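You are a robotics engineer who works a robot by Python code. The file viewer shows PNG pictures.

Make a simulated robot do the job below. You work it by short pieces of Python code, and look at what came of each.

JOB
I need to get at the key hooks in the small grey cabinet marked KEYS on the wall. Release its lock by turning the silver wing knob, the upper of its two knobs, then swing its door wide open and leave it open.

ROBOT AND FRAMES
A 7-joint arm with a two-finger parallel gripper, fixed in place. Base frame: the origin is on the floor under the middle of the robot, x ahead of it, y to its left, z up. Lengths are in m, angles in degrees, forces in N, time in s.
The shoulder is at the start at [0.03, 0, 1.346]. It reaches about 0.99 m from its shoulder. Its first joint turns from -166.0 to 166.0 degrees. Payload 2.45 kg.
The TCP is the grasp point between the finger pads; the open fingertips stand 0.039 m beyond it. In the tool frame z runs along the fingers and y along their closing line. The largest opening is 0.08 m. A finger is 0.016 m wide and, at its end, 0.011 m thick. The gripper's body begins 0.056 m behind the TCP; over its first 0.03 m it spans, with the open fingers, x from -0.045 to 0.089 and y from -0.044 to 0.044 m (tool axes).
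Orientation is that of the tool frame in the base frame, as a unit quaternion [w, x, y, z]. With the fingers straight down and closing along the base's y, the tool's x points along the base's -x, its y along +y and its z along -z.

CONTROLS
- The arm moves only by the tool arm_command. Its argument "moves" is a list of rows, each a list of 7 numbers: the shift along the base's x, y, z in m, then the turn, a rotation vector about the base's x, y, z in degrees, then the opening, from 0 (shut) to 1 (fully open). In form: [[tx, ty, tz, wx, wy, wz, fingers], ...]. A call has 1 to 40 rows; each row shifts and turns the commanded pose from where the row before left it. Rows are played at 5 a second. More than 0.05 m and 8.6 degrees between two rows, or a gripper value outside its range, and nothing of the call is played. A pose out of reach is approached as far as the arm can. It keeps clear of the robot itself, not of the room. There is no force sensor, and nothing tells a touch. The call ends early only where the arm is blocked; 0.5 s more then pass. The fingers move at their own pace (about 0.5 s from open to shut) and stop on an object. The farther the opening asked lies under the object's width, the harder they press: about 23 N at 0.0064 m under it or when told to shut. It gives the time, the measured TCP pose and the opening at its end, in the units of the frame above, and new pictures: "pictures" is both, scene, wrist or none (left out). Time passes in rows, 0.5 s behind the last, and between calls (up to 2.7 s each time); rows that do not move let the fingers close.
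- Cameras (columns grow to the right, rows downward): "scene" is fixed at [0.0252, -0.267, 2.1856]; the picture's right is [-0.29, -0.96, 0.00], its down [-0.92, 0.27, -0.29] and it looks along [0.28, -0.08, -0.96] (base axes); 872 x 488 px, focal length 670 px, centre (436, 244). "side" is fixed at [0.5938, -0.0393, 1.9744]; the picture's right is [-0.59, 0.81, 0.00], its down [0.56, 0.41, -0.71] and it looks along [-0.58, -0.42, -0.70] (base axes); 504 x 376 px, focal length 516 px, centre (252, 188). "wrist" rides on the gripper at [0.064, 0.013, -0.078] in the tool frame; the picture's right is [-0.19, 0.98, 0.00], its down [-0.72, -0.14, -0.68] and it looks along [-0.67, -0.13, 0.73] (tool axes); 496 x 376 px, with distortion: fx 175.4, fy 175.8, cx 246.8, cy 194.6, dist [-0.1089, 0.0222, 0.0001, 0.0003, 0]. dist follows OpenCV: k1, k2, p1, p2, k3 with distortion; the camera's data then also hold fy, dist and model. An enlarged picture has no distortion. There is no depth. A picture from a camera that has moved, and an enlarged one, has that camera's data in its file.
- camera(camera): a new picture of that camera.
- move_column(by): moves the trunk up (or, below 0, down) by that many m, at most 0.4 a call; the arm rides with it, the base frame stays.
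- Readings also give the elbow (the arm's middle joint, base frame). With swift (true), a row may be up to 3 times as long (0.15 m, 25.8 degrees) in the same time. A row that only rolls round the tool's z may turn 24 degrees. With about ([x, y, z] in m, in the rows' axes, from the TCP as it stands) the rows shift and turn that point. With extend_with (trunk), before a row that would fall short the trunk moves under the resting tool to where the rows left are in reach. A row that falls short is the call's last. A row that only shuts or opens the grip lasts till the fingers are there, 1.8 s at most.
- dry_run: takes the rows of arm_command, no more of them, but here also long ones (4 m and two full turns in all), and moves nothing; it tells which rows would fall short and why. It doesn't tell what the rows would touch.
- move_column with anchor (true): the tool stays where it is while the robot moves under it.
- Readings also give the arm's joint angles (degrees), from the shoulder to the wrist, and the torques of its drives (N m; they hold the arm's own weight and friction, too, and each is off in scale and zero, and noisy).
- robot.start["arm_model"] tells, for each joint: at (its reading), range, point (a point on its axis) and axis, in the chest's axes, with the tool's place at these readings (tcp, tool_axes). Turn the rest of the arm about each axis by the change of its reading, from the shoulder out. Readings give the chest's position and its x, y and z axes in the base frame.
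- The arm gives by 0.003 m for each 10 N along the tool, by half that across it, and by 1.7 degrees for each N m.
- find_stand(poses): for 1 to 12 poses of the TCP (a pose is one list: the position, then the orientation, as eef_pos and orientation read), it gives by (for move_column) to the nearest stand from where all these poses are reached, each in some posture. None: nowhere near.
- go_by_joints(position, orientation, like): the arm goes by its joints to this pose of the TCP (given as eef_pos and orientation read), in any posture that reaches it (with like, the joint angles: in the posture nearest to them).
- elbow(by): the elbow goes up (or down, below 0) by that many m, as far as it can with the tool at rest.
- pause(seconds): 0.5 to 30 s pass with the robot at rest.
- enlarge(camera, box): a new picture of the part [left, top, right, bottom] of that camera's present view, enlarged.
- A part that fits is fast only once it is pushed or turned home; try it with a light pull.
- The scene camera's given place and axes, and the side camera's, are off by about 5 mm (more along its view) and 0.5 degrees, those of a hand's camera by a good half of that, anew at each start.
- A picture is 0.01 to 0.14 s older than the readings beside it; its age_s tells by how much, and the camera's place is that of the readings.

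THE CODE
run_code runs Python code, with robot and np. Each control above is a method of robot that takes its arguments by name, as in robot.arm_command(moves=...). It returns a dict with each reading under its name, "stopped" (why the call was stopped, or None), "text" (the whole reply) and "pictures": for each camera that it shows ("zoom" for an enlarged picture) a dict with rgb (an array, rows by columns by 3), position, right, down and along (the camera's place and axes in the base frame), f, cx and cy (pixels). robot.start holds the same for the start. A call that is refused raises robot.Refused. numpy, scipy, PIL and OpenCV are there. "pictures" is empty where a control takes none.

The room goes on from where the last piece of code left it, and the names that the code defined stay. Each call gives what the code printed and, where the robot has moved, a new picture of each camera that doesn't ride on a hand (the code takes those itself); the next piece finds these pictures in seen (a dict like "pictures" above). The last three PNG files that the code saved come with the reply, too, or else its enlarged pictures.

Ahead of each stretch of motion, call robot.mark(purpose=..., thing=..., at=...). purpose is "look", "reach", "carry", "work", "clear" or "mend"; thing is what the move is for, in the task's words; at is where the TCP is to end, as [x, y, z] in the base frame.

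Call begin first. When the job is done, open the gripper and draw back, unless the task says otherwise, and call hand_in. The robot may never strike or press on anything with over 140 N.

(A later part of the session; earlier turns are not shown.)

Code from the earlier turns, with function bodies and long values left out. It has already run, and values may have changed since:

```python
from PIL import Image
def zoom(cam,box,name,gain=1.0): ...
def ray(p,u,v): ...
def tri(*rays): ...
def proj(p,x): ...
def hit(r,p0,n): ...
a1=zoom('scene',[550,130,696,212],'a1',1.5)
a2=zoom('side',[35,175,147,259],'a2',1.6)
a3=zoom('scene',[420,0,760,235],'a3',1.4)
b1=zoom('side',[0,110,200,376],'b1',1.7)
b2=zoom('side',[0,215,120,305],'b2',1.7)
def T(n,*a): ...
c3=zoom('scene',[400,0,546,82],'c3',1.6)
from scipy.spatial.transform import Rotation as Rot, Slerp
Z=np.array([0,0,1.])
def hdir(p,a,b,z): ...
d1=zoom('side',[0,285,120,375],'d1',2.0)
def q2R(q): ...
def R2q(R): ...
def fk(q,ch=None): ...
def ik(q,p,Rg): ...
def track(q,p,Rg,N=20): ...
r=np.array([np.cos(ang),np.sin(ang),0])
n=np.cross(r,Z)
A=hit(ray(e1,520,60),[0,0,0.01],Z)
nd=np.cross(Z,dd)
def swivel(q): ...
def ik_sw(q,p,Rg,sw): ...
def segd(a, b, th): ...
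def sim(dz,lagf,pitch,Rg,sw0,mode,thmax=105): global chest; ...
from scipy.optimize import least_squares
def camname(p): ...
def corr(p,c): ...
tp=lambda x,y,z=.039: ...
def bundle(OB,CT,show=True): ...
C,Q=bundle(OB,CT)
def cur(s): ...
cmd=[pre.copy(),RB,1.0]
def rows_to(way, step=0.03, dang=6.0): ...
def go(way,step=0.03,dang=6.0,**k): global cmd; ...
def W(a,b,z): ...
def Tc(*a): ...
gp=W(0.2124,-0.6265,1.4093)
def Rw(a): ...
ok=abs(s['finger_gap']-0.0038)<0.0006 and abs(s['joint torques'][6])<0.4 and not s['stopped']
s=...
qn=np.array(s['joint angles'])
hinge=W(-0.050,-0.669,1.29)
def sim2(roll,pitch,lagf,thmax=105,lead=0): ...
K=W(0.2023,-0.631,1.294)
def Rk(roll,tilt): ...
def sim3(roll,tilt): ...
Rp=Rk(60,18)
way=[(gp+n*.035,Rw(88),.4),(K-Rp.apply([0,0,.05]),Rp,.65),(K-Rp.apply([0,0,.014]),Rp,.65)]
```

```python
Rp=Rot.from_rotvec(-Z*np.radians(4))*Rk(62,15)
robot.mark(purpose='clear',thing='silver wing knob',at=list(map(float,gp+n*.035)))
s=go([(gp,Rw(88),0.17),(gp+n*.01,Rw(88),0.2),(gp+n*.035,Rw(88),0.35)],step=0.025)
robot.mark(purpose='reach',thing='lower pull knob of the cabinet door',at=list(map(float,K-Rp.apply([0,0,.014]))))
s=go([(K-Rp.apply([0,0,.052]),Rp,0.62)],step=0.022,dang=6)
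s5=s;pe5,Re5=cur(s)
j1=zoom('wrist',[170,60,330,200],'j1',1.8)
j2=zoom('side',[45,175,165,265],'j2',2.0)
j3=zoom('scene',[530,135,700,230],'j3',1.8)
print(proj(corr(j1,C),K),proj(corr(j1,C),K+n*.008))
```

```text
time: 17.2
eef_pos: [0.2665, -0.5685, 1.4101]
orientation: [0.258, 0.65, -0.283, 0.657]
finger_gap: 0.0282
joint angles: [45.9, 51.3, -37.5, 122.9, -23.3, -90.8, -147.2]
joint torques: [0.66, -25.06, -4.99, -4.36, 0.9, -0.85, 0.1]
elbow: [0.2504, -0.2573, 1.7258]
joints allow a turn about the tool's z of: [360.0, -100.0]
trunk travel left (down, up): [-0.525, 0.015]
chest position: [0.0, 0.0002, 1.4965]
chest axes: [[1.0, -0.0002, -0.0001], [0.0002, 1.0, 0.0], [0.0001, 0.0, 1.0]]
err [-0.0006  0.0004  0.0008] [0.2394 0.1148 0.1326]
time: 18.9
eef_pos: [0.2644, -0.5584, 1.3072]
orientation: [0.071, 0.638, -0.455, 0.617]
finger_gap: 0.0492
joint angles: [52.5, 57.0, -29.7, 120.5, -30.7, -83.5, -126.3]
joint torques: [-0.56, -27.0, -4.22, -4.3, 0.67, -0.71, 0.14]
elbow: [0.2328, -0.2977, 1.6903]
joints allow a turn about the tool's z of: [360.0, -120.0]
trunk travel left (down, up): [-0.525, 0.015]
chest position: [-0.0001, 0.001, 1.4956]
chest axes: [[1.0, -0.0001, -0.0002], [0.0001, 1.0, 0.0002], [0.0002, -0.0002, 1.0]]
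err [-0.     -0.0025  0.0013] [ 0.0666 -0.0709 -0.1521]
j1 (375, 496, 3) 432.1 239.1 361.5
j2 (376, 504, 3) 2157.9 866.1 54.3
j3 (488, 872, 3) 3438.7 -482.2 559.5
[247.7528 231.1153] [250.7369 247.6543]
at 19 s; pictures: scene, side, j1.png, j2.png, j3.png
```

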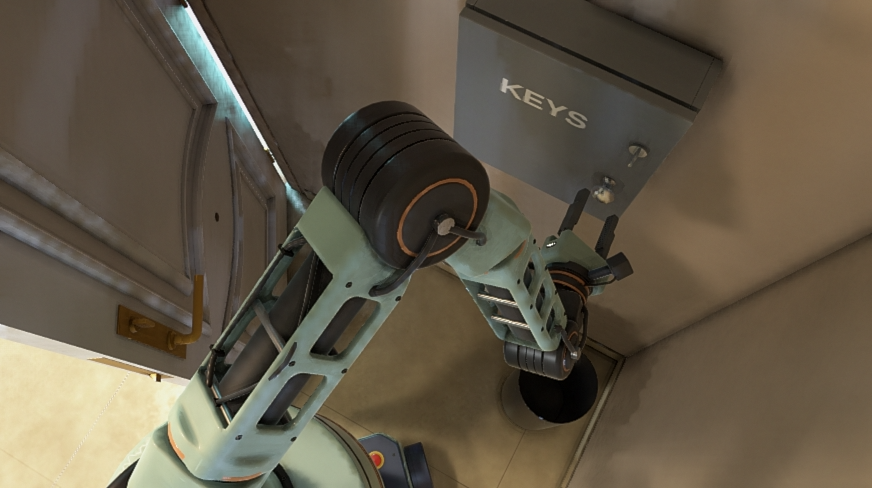

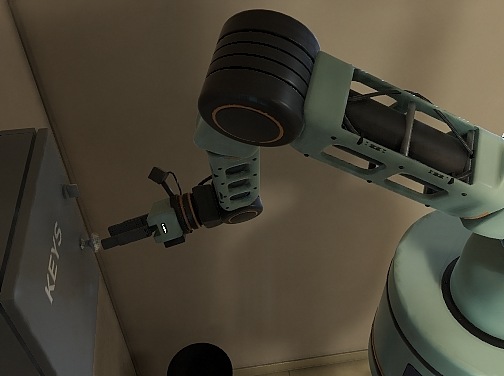

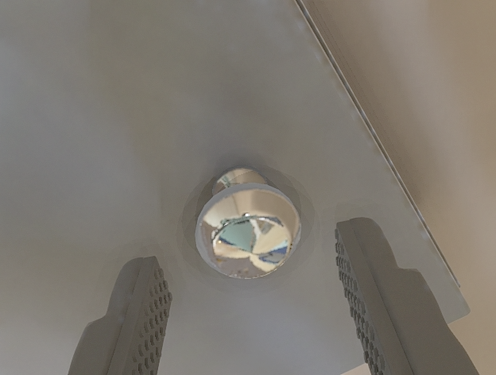

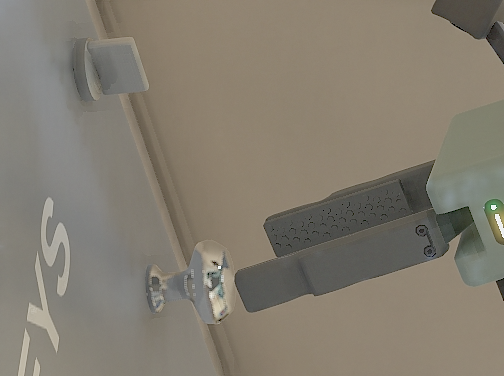

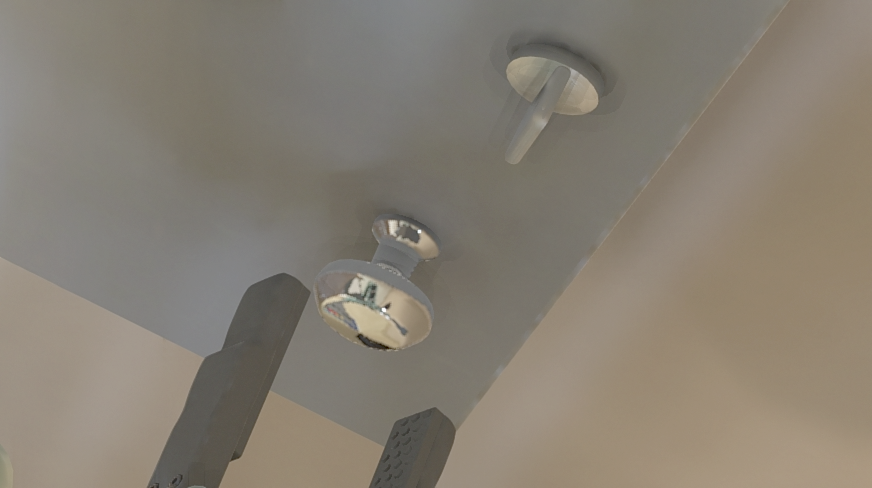

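```python
kp=K-Rp.apply([0,0,.0145])
s=go([(K-Rp.apply([0,0,.028]),Rp,0.57),(kp,Rp,0.57),(kp,Rp,0.57),(kp,Rp,0.0)],step=0.014)
s6=s;pe6,Re6=cur(s)
k1=zoom('wrist',[170,90,330,230],'k1',1.8)
k2=zoom('side',[45,195,165,285],'k2',2.0)
k3=zoom('scene',[530,135,700,230],'k3',1.8)
```

```text
time: 21.1
eef_pos: [0.2925, -0.5818, 1.2958]
orientation: [0.071, 0.639, -0.455, 0.617]
finger_gap: 0.0352
joint angles: [51.5, 59.0, -28.6, 114.9, -28.7, -79.4, -124.8]
joint torques: [-1.42, -29.06, -3.42, -4.74, 0.47, -1.22, 0.23]
elbow: [0.2432, -0.3008, 1.6739]
joints allow a turn about the tool's z of: [360.0, -120.0]
trunk travel left (down, up): [-0.525, 0.015]
chest position: [-0.0003, 0.0007, 1.4955]
chest axes: [[1.0, -0.0001, -0.0001], [0.0001, 1.0, 0.0004], [0.0001, -0.0004, 1.0]]
err [ 0.0009 -0.0015 -0.0015] [ 0.0746 -0.0002 -0.1   ]
k1 (375, 496, 3) 445.8 239.1 282.6
k2 (376, 504, 3) 2157.9 866.1 -29.2
k3 (488, 872, 3) 3438.7 -482.2 559.5
at 21 s; pictures: scene, side, k1.png, k2.png, k3.png
```

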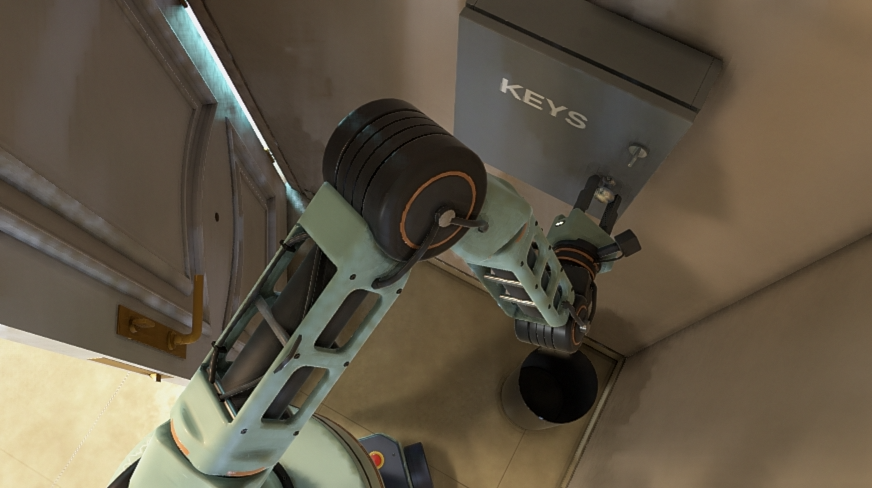

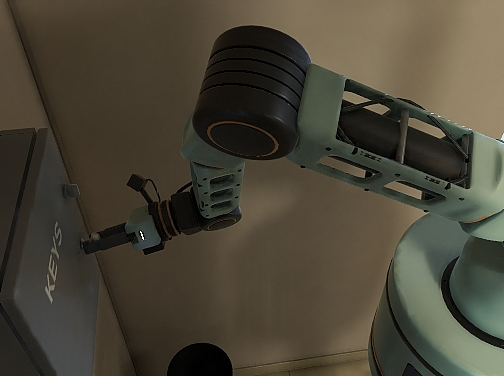

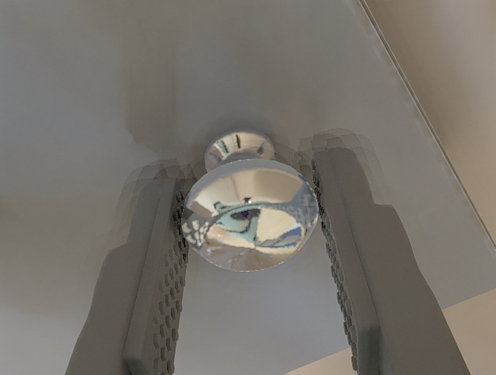

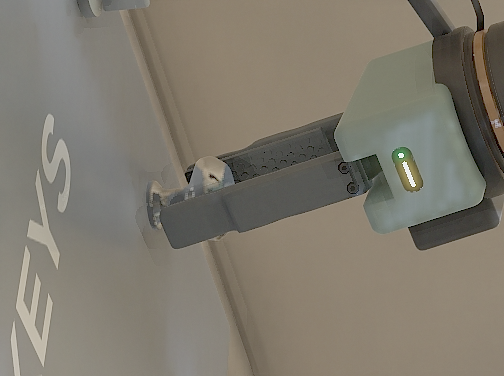

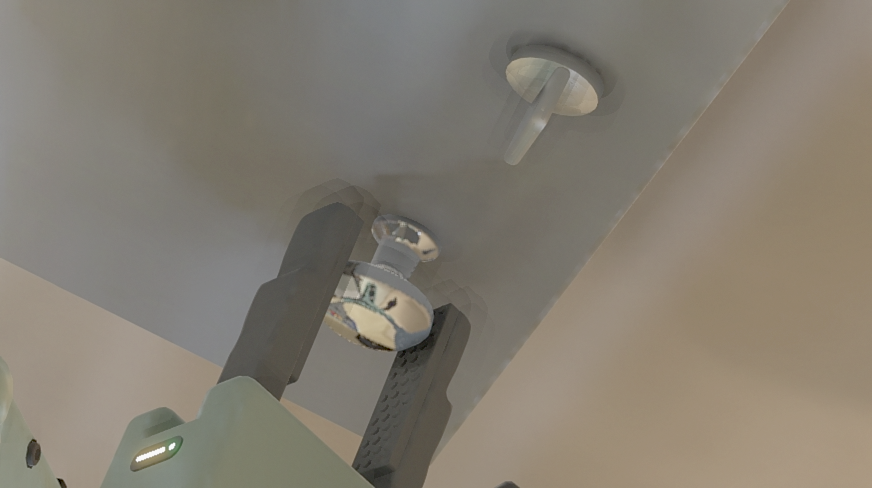

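```python
hinge=W(-0.049,-0.666,1.29)
kp=kp+np.array([0.0004,-0.0007,-0.0007])
def arc(th,h=None):
    h=hinge if h is None else h
    Rz=Rot.from_rotvec(-Z*np.radians(th));return (h+Rz.apply(kp-h),Rz*Rp,0.0)
robot.mark(purpose='work',thing='cabinet door',at=list(map(float,arc(100)[0])))
s=go([arc(1),arc(2.5)])
k1=zoom('wrist',[170,90,330,230],'k1',1.8)
k3=zoom('scene',[420,0,760,235],'k3',1.6)
```

```text
time: 22.0
eef_pos: [0.286, -0.574, 1.2956]
orientation: [0.083, 0.63, -0.466, 0.616]
finger_gap: 0.0352
joint angles: [51.0, 58.5, -28.3, 117.1, -26.1, -79.8, -125.8]
joint torques: [-0.79, -26.53, -3.18, -3.22, -0.05, -1.05, 0.22]
elbow: [0.247, -0.2928, 1.6779]
joints allow a turn about the tool's z of: [360.0, -120.0]
trunk travel left (down, up): [-0.525, 0.015]
chest position: [-0.0003, 0.0007, 1.4956]
chest axes: [[1.0, -0.0001, -0.0001], [0.0001, 1.0, 0.0004], [0.0001, -0.0004, 1.0]]
err [ 0.0001 -0.0024 -0.001 ] [-0.0479 -0.0276  0.2702]
k1 (375, 496, 3) 445.8 239.1 282.6
k3 (488, 872, 3) 1392.1 116.2 506.7
at 22 s; pictures: scene, side, k1.png, k3.png
```

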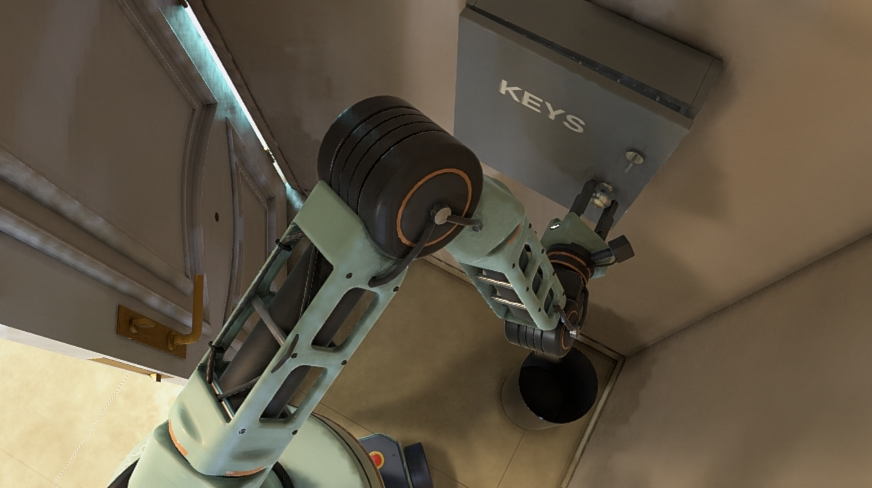

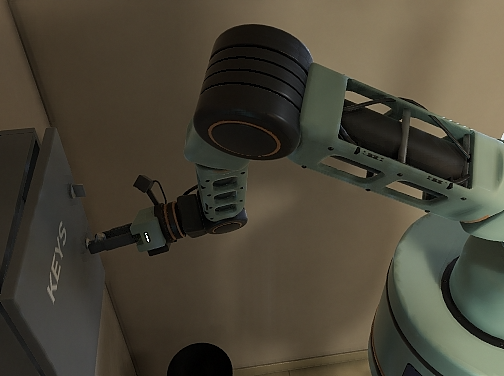

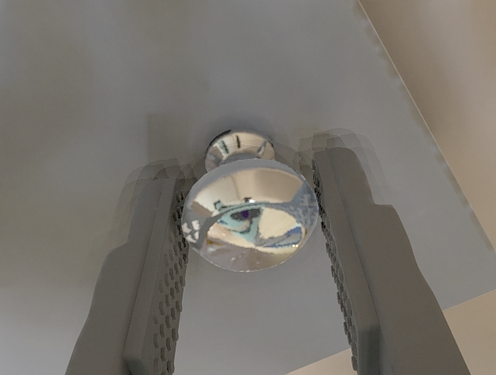

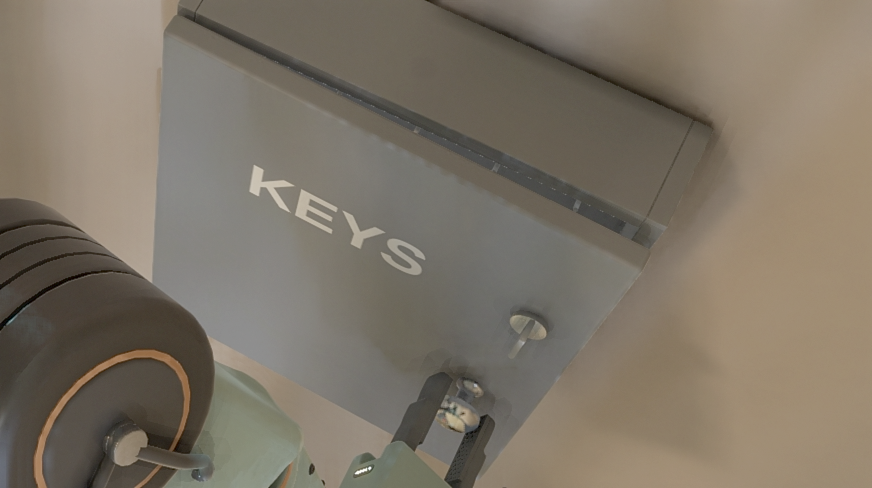

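```python
s=go([arc(t) for t in(5,9,14,19,24,28,30)])
k1=zoom('wrist',[170,90,330,230],'k1',1.8)
m1=zoom('scene',[400,0,546,82],'m1',1.8)
m2=zoom('side',[0,255,120,345],'m2',2.0)
```

```text
time: 24.0
eef_pos: [0.242, -0.4575, 1.297]
orientation: [-0.232, -0.496, 0.604, -0.578]
finger_gap: 0.0352
joint angles: [41.9, 53.8, -18.1, 139.5, 15.0, -84.2, -133.7]
joint torques: [-6.41, -23.15, 3.69, -4.03, -2.12, -1.09, 0.17]
elbow: [0.281, -0.2433, 1.7046]
joints allow a turn about the tool's z of: [360.0, -130.0]
trunk travel left (down, up): [-0.525, 0.015]
chest position: [-0.0018, 0.0004, 1.4954]
chest axes: [[1.0, 0.0, 0.0013], [0.0, 1.0, 0.0001], [-0.0013, -0.0001, 1.0]]
err [-0.0066 -0.0022  0.0004] [-0.3257 -0.0088 -0.5259]
k1 (375, 496, 3) 445.8 239.1 282.6
m1 (488, 872, 3) 3989.6 215.8 1452.1
m2 (376, 504, 3) 2157.9 1052.8 -279.9
at 24 s; pictures: scene, side, k1.png, m1.png, m2.png
```

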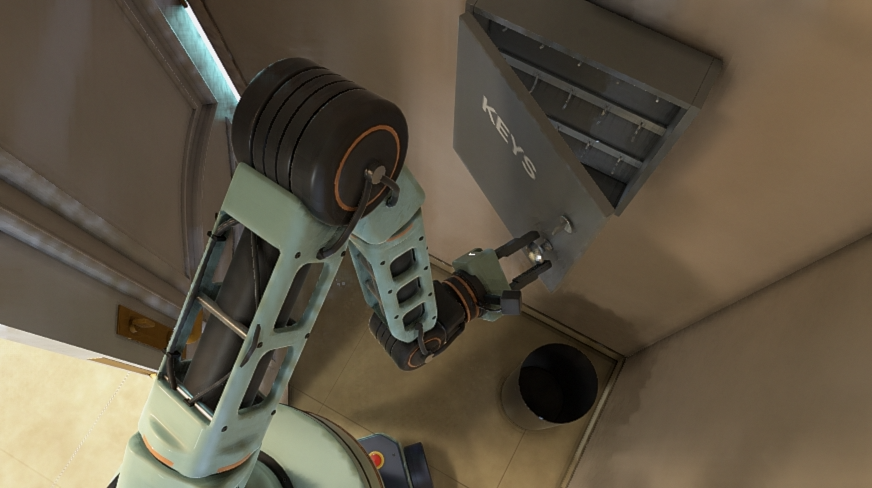

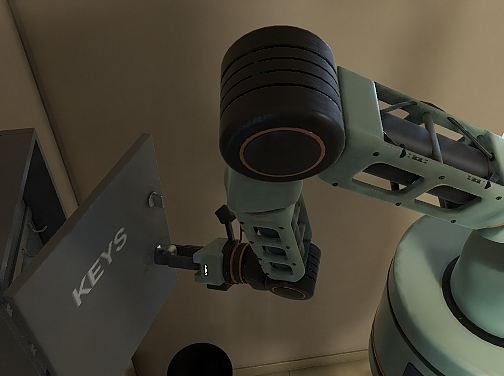

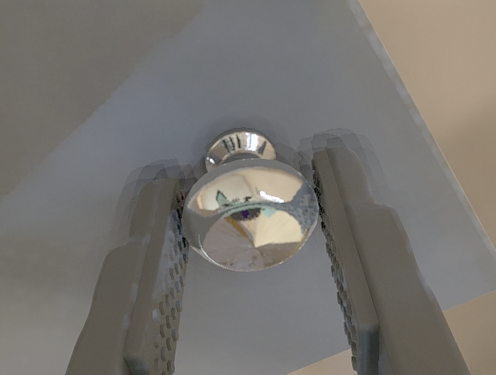

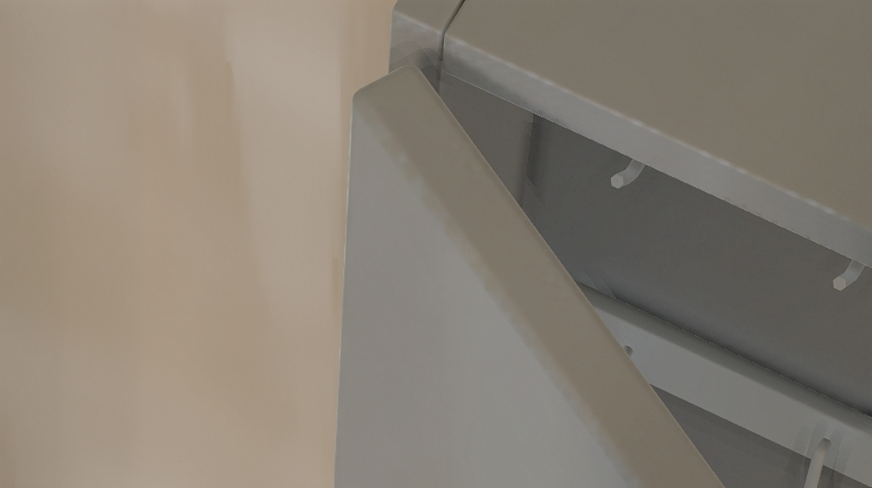

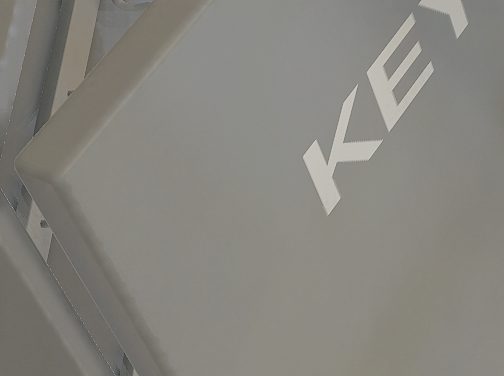

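```python
s7=s;pe7,Re7=cur(s)
def onz(p,u,v,z):return hit(ray(corr(p,C),u,v),[0,0,z],Z)
pairs=[(onz(c3,354,92,1.506),onz(m1,354,96,1.506)),(onz(c3,389,38,1.507),onz(m1,413,62,1.507)),
 (onz(b2,188,311,1.4255),onz(m2,302,157,1.4255)),(onz(b2,217,370,1.3935),onz(m2,329,216,1.3935)),(onz(b2,200,236,1.4255),onz(m2,358,84,1.4255)),
 (pe6+Re6.apply([0,0,.0145]),pe7+Re7.apply([0,0,.0145]))]
def fit(pairs):
    def res(x):
        h=W(x[0],x[1],0);Rz=Rot.from_rotvec(-Z*np.radians(x[2]))
        return np.concatenate([(h+Rz.apply(a-h)-b)[:2] for a,b in pairs])
    so=least_squares(res,[-.05,-.66,30]);print(so.x,so.fun.round(4));return so.x
x=fit(pairs);x2=fit(pairs[:2]+pairs[5:]);x3=fit(pairs[:5])
for a,b in pairs:print((a@r).round(4),(a@n).round(4),(b@r).round(4),(b@n).round(4))
```

```text
[-0.0512 -0.6555 30.1551] [-0.0006  0.0001 -0.0011 -0.0001 -0.0002  0.0001  0.0001 -0.0004  0.0005
  0.0001  0.0013  0.0002]
[-0.0509 -0.6556 30.1609] [-0.0005 -0.     -0.001  -0.0002  0.0015  0.0002]
[-0.0509 -0.6559 30.2532] [-0.0003  0.0001 -0.0009 -0.0001  0.0001  0.0002  0.0004 -0.0003  0.0007
  0.0002]
-0.0492 -0.6577 -0.0487 -0.6568
-0.0486 -0.6715 -0.0418 -0.6688
0.0189 -0.6542 0.0087 -0.6194
0.0187 -0.6543 0.0084 -0.6189
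0.0472 -0.6542 0.0337 -0.6047
0.2027 -0.6327 0.158 -0.5074
at 24 s; pictures: none, as the robot has not moved
```

```python
hinge=W(-0.0514,-0.6552,1.29)
robot.mark(purpose='work',thing='cabinet door',at=list(map(float,arc(100)[0])))
s=go([arc(t) for t in(32,36,41,46,51,56,61,65,68,70)])
k1=zoom('wrist',[170,90,330,230],'k1',1.8)
chest=np.array(s['chest position']);J=fk(np.array(s['joint angles']))[2]
print('clr',(J[5][0]-A)@nd,(J[3][0]-A)@nd,segd(J[3][0],J[5][0],70),swivel(np.array(s['joint angles'])))
```

```text
time: 26.6
eef_pos: [0.2823, -0.2839, 1.2973]
orientation: [-0.411, -0.26, 0.74, -0.464]
finger_gap: 0.0349
joint angles: [25.5, 51.3, 8.5, 134.7, 91.3, -83.1, -145.0]
joint torques: [-0.52, -25.23, 0.33, -2.96, -0.45, -1.65, -0.07]
elbow: [0.3397, -0.1416, 1.7171]
joints allow a turn about the tool's z of: [310.0, -20.0]
trunk travel left (down, up): [-0.525, 0.015]
chest position: [0.0, -0.0006, 1.4959]
chest axes: [[1.0, -0.0001, 0.0001], [0.0001, 1.0, -0.0001], [-0.0001, 0.0001, 1.0]]
err [-0.0019  0.0019  0.0007] [ 0.0407 -0.3063 -0.308 ]
k1 (375, 496, 3) 445.8 239.1 282.6
clr 0.22111632322196217 0.2638246989957052 0.21568203988009033 -7.233381505154933
at 27 s; pictures: scene, side, k1.png
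```

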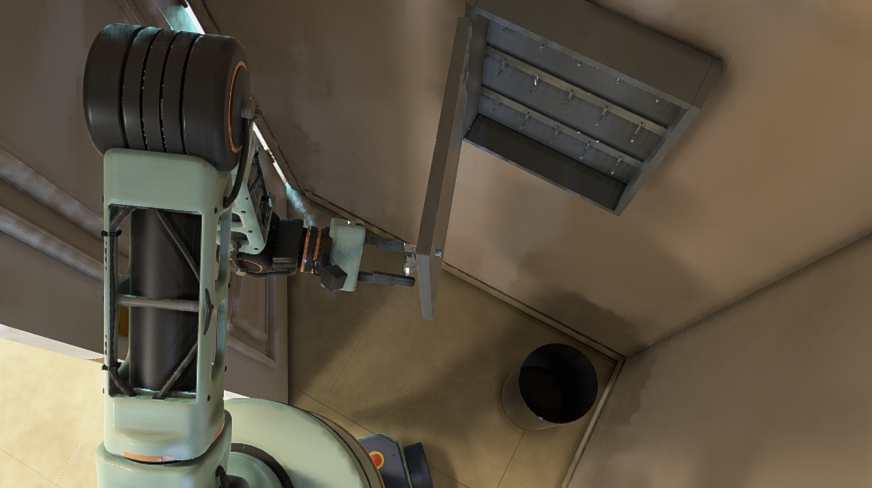

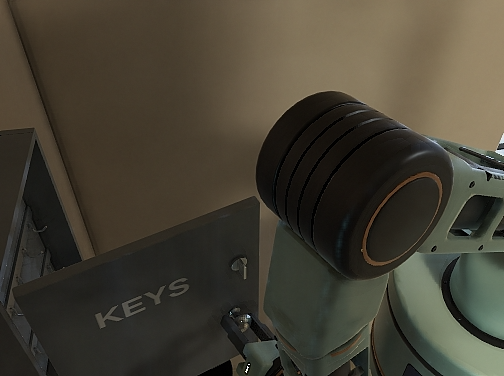

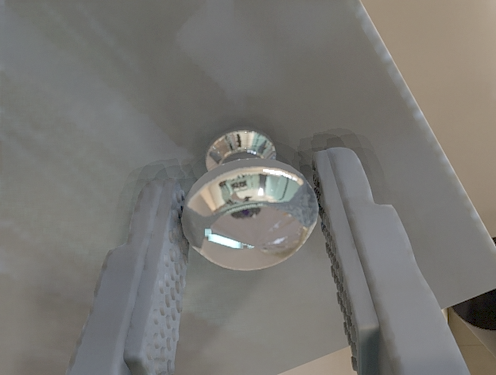

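```python
def rep(s,th):
    global chest
    chest=np.array(s['chest position']);J=fk(np.array(s['joint angles']))[2]
    p,R=cur(s);Rz=Rot.from_rotvec(-Z*np.radians(th));e=p-cmd[0]
    print('th',th,'rad/tan err',round(e@Rz.apply(r),4),round(e@Rz.apply(n),4),'clr',round((J[5][0]-A)@nd,3),round((J[3][0]-A)@nd,3),round(segd(J[3][0],J[5][0],th),3))
    return e@Rz.apply(n)
s=go([arc(t) for t in(73,77,81,85,88)]);et=rep(s,88)
k1=zoom('wrist',[170,90,330,230],'k1',1.8)
p_,R_,_=arc(102)
print(robot.dry_run(moves=rows_to([arc(t) for t in(92,96,102)]+[(p_-R_.apply([0,0,.05]),R_,.6),(p_-R_.apply([0,0,.07])+Z*.04,R_,1.)],1,90)[0])['text'])
```

```text
time: 28.2
eef_pos: [0.3386, -0.2243, 1.2965]
orientation: [-0.481, -0.141, 0.769, -0.396]
finger_gap: 0.0349
joint angles: [21.7, 54.3, 14.0, 118.3, 116.1, -90.8, -153.3]
joint torques: [-0.2, -22.0, 2.14, -3.22, -0.26, 0.89, 0.16]
elbow: [0.3598, -0.1189, 1.6997]
joints allow a turn about the tool's z of: [360.0, -20.0]
trunk travel left (down, up): [-0.525, 0.015]
chest position: [0.0001, -0.0004, 1.496]
chest axes: [[1.0, -0.0001, 0.0], [0.0001, 1.0, -0.0002], [0.0, 0.0002, 1.0]]
err [ 0.      0.0021 -0.0001] [-0.3921  0.0206 -0.2705]
th 88 rad/tan err 0.0014 0.0016 clr 0.169 0.239 0.182
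k1 (375, 496, 3) 445.8 239.1 282.6
every row is in reach
at 28 s; pictures: scene, side, k1.png
```

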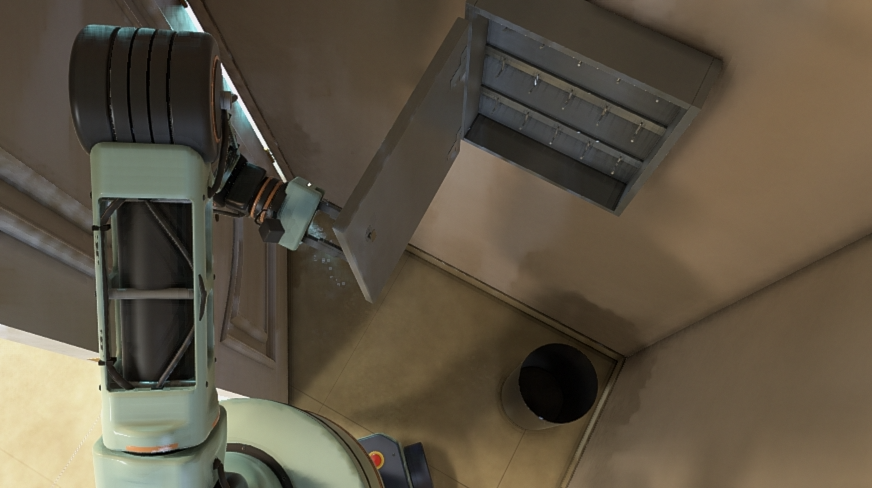

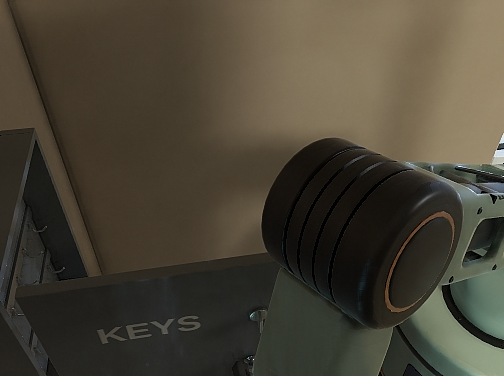

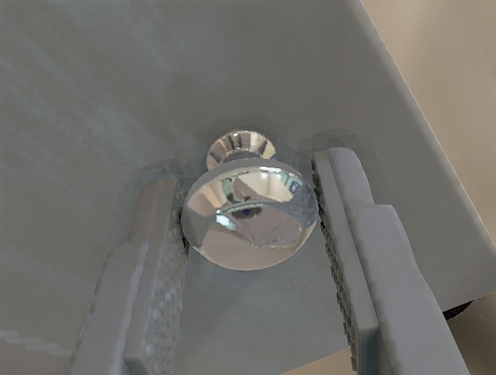

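```python
thf=88
for a,b in((90,92),(94,96),(98,100)):
    s=go([arc(a),arc(b)]);et=rep(s,b);thf=b
    if et<-0.0025 or s['stopped'] or s['finger_gap']<0.034:print('resists');break
k1=zoom('wrist',[170,90,330,230],'k1',1.8)
```

```text
time: 29.0
eef_pos: [0.3524, -0.214, 1.2955]
orientation: [-0.493, -0.117, 0.774, -0.379]
finger_gap: 0.0349
joint angles: [21.4, 55.2, 14.7, 114.5, 120.1, -92.9, -154.5]
joint torques: [0.84, -24.74, 1.46, -4.01, -0.12, -0.09, -0.06]
elbow: [0.3632, -0.1184, 1.6948]
joints allow a turn about the tool's z of: [360.0, -20.0]
trunk travel left (down, up): [-0.525, 0.015]
chest position: [0.0002, -0.0003, 1.4959]
chest axes: [[1.0, -0.0001, -0.0001], [0.0001, 1.0, -0.0003], [0.0001, 0.0003, 1.0]]
err [-0.0006  0.0017 -0.0011] [-0.1827  0.0075  0.0495]
th 92 rad/tan err 0.0017 0.0007 clr 0.163 0.237 0.17
time: 29.9
eef_pos: [0.3679, -0.205, 1.297]
orientation: [-0.505, -0.09, 0.778, -0.362]
finger_gap: 0.0349
joint angles: [21.0, 56.4, 15.2, 110.0, 124.0, -95.4, -155.7]
joint torques: [0.46, -27.67, 0.83, -5.34, -0.79, -0.99, -0.09]
elbow: [0.3676, -0.1197, 1.6861]
joints allow a turn about the tool's z of: [360.0, -20.0]
trunk travel left (down, up): [-0.525, 0.015]
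chest position: [0.0002, -0.0001, 1.4958]
chest axes: [[1.0, -0.0001, -0.0001], [0.0001, 1.0, -0.0004], [0.0001, 0.0004, 1.0]]
err [-0.0003  0.0011  0.0004] [-0.1902 -0.0861  0.1165]
th 96 rad/tan err 0.001 0.0005 clr 0.158 0.235 0.158
time: 30.8
eef_pos: [0.3812, -0.1977, 1.2983]
orientation: [-0.518, -0.064, 0.78, -0.345]
finger_gap: 0.0349
joint angles: [20.7, 57.7, 15.6, 105.6, 127.6, -98.0, -156.6]
joint torques: [0.15, -28.53, 1.55, -4.53, -0.36, -1.41, 0.08]
elbow: [0.3741, -0.1159, 1.6784]
joints allow a turn about the tool's z of: [360.0, -20.0]
trunk travel left (down, up): [-0.525, 0.015]
chest position: [0.0011, 0.0007, 1.4954]
chest axes: [[1.0, -0.0001, -0.0003], [0.0001, 1.0, -0.0001], [0.0003, 0.0001, 1.0]]
err [-0.0027 -0.0002  0.0017] [-0.2307  0.0686  0.253 ]
th 100 rad/tan err 0.0014 -0.0024 clr 0.153 0.233 0.146
k1 (375, 496, 3) 445.8 239.1 282.6
at 31 s; pictures: scene, side, k1.png
```

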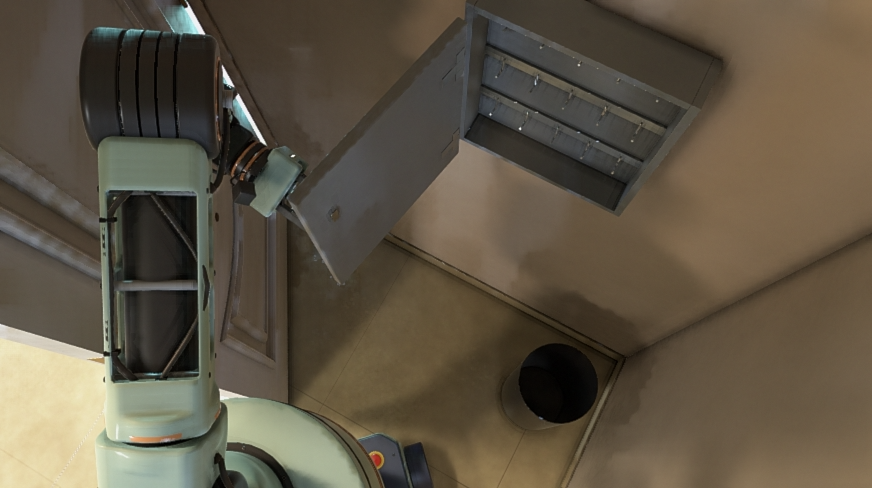

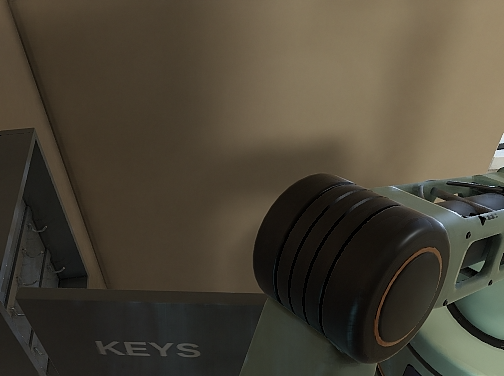

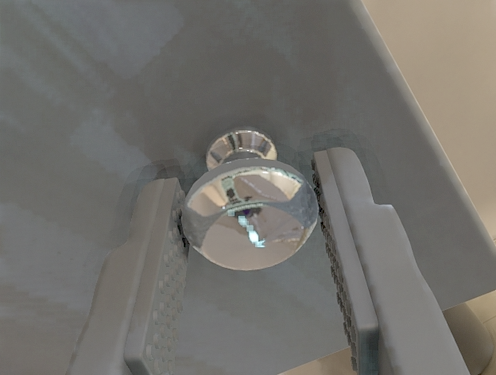

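```python
p_,R_,_=arc(100);q8=np.array(s['joint angles']);Rz=Rot.from_rotvec(-Z*np.radians(100));no=Rz.apply(n);ro=Rz.apply(r)
Kn=hinge+Rz.apply(K-hinge)
pa=p_-R_.apply([0,0,.04])
ax=np.cross(R_.apply([0,0,1]),-Z);ax/=np.linalg.norm(ax)
for back,up,pit in((.06,.03,15),(.08,.04,20),(.08,.04,25)):
    Rb=Rot.from_rotvec(ax*np.radians(pit))*R_;pb=pa+no*back+Z*up-ro*0.02
    q=track(q8,pa,R_,3);q=track(q,pb,Rb,8);J=fk(q)[2];tip=pb+Rb.apply([0,0,.039])
    print(q.round(0),J[5][0].round(2),J[3][0].round(2),'clr',round((J[5][0]-A)@nd,3),round((J[3][0]-A)@nd,3),round(segd(J[3][0],J[5][0],100),3),'tip from door',round((tip-hinge)@no,3),Rb.apply([0,0,1]))
    print(robot.dry_run(moves=rows_to([(pa,R_,.7),(pb,Rb,1.)],1,90)[0])['text'])
```

```text
[  20.   54.   22.   94.  132.  -98. -164.] [ 0.62 -0.04  1.43] [ 0.36 -0.1   1.71] clr 0.109 0.222 0.192 tip from door 0.102 [-0.6937 -0.5434 -0.4727]
every row is in reach
[  20.   52.   24.   92.  134.  -96. -165.] [ 0.63 -0.04  1.46] [ 0.36 -0.1   1.71] clr 0.101 0.222 0.202 tip from door 0.124 [-0.6587 -0.5159 -0.5477]
every row is in reach
[  22.   51.   26.   94.  134.  -92. -165.] [ 0.62 -0.05  1.47] [ 0.35 -0.11  1.73] clr 0.109 0.232 0.202 tip from door 0.126 [-0.6186 -0.4845 -0.6185]
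every row is in reach
at 31 s; pictures: scene, side
```

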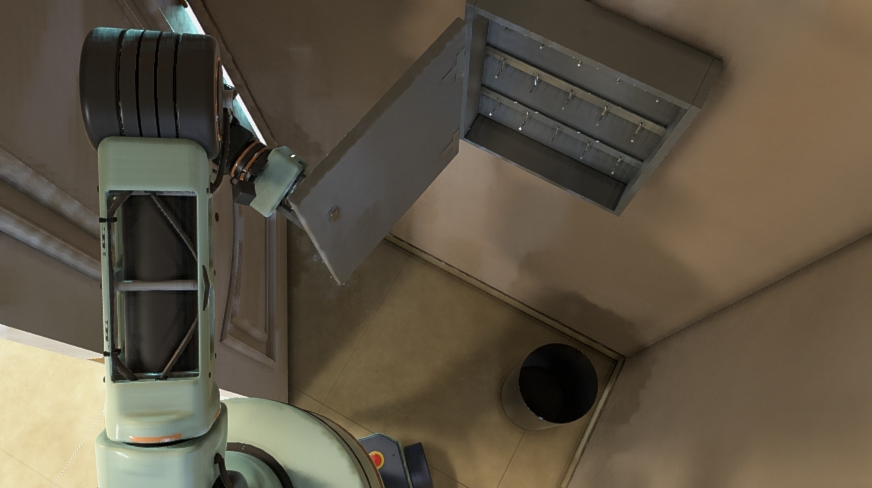

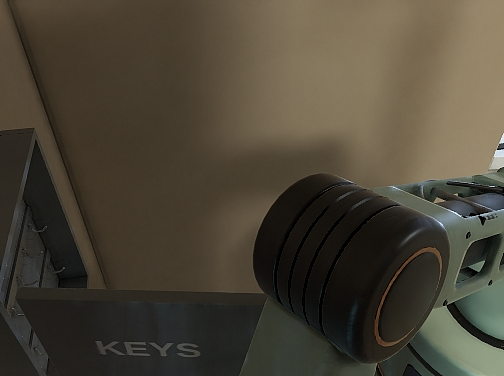

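```python
Rb=Rot.from_rotvec(ax*np.radians(22))*R_;pb=pa+no*.065+Z*.04-ro*0.035
q=track(track(q8,pa,R_,3),pb,Rb,8);J=fk(q)[2];print(q.round(0),(J[5][0]-A)@nd)
way=[(p_,R_,.6),(p_-R_.apply([0,0,.012]),R_,.65),(pa,R_,.8),(pb,Rb,1.)]
dr=robot.dry_run(moves=rows_to(way,.028,6)[0]);print(dr['text'])
if dr['text'].startswith('every') and (J[5][0]-A)@nd>0.115:
    robot.mark(purpose='clear',thing='cabinet door',at=list(map(float,pb)))
    s=go(way,step=.028,dang=6)
w=robot.camera(camera='wrist')['pictures']['wrist'];Image.fromarray(w['rgb']).save('w.png')
n1=zoom('scene',[240,0,760,300],'n1',1.5)
```

```text
[  23.   51.   24.   94.  133.  -94. -166.] 0.12529938853914016
every row is in reach
time: 33.2
eef_pos: [0.49, -0.1653, 1.3452]
orientation: [-0.382, -0.073, 0.886, -0.254]
finger_gap: 0.0803
joint angles: [22.9, 51.6, 24.6, 93.0, 132.5, -94.0, -166.0]
joint torques: [-0.08, -29.09, 3.61, -6.63, -0.08, -0.52, 0.06]
elbow: [0.3483, -0.1158, 1.7181]
joints allow a turn about the tool's z of: [360.0, -10.0]
trunk travel left (down, up): [-0.525, 0.015]
chest position: [0.0009, 0.0005, 1.4954]
chest axes: [[1.0, -0.0001, -0.0002], [0.0001, 1.0, 0.0], [0.0002, 0.0, 1.0]]
err [ 0.0021 -0.0003 -0.0006] [ 0.0735 -0.1981  0.2152]
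n1 (488, 872, 3) 1090.5 331.9 396.9
at 33 s; pictures: scene, side, w.png, n1.png
```

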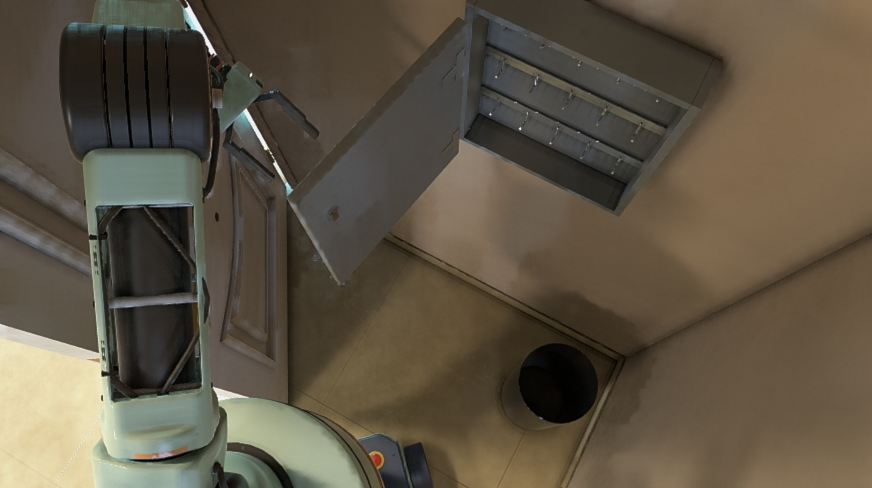

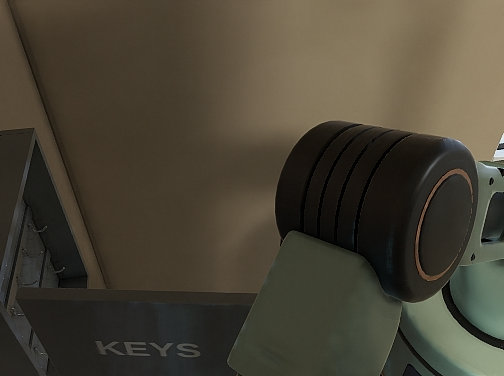

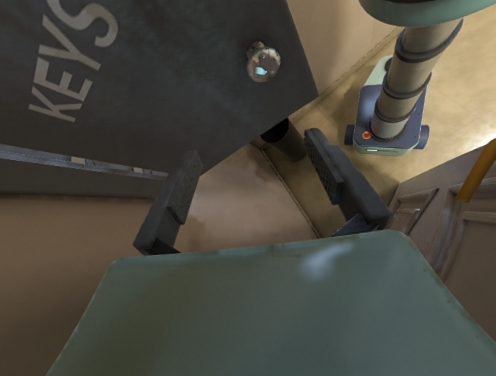

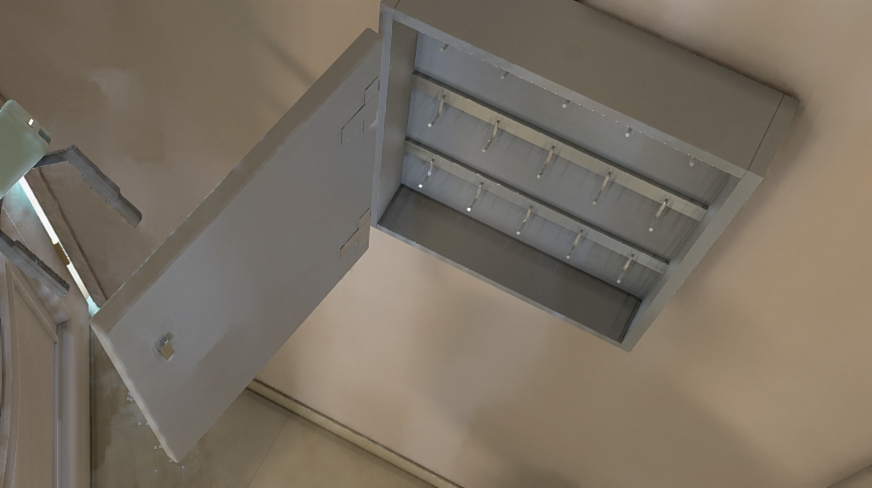

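```python
robot.pause(seconds=2)
n2=zoom('scene',[240,0,760,300],'n2',1.5)
a=onz(n1,368,28,1.507);b=onz(n1,89,319,1.507);d=b-a
print('angle',np.degrees(np.arctan2(d@n,d@r)))
import cv2
g=lambda p:cv2.cvtColor(p['rgb'],cv2.COLOR_RGB2GRAY).astype(np.float32)[300:470,85:260]
print('shift px',cv2.phaseCorrelate(g(n1),g(n2)))
```

```text
n2 (488, 872, 3) 1090.5 331.9 396.9
angle 101.15163549405752
shift px ((-0.015157027781967258, 0.012104998005739276), 1.0096819529709993)
at 35 s; pictures: scene, side, n2.png
```

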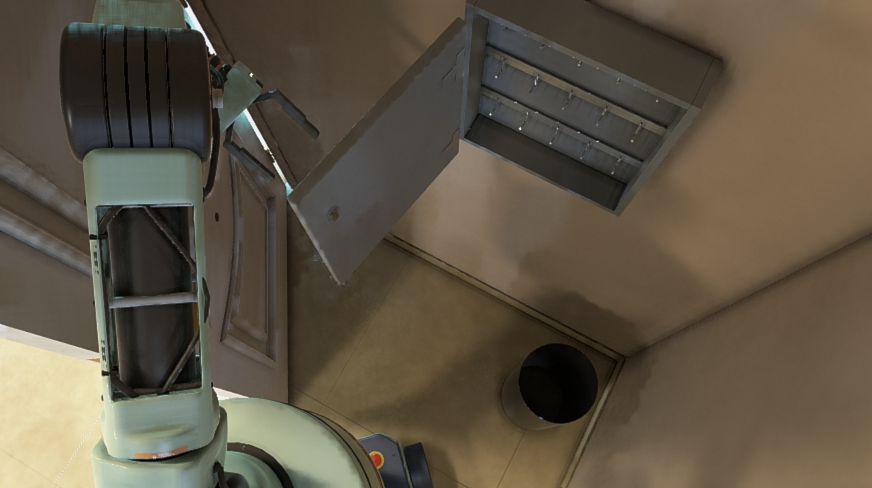

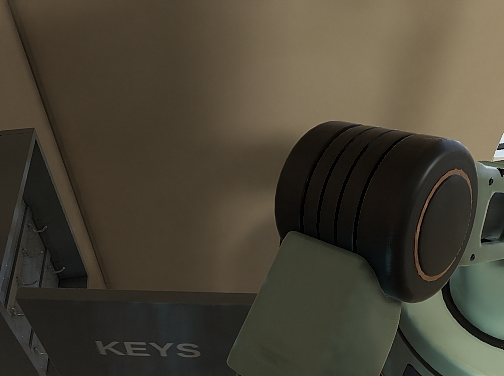

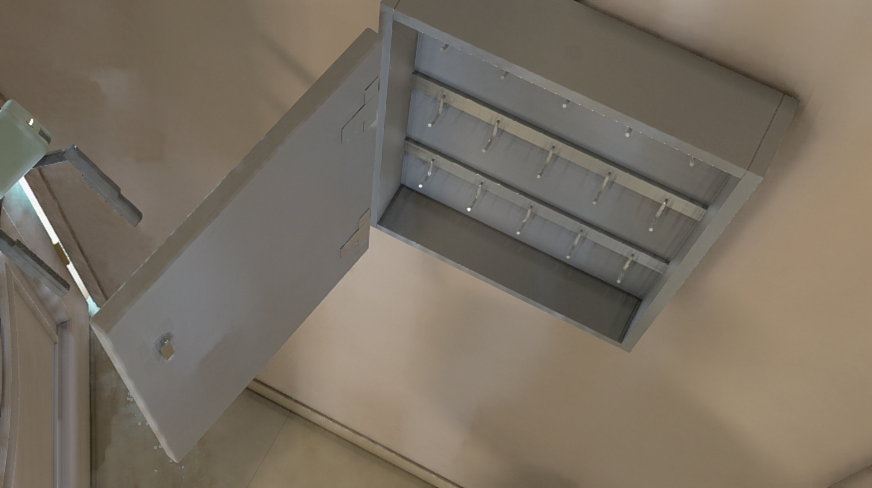

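Request:
hand_in()

```text
Handed in.
```

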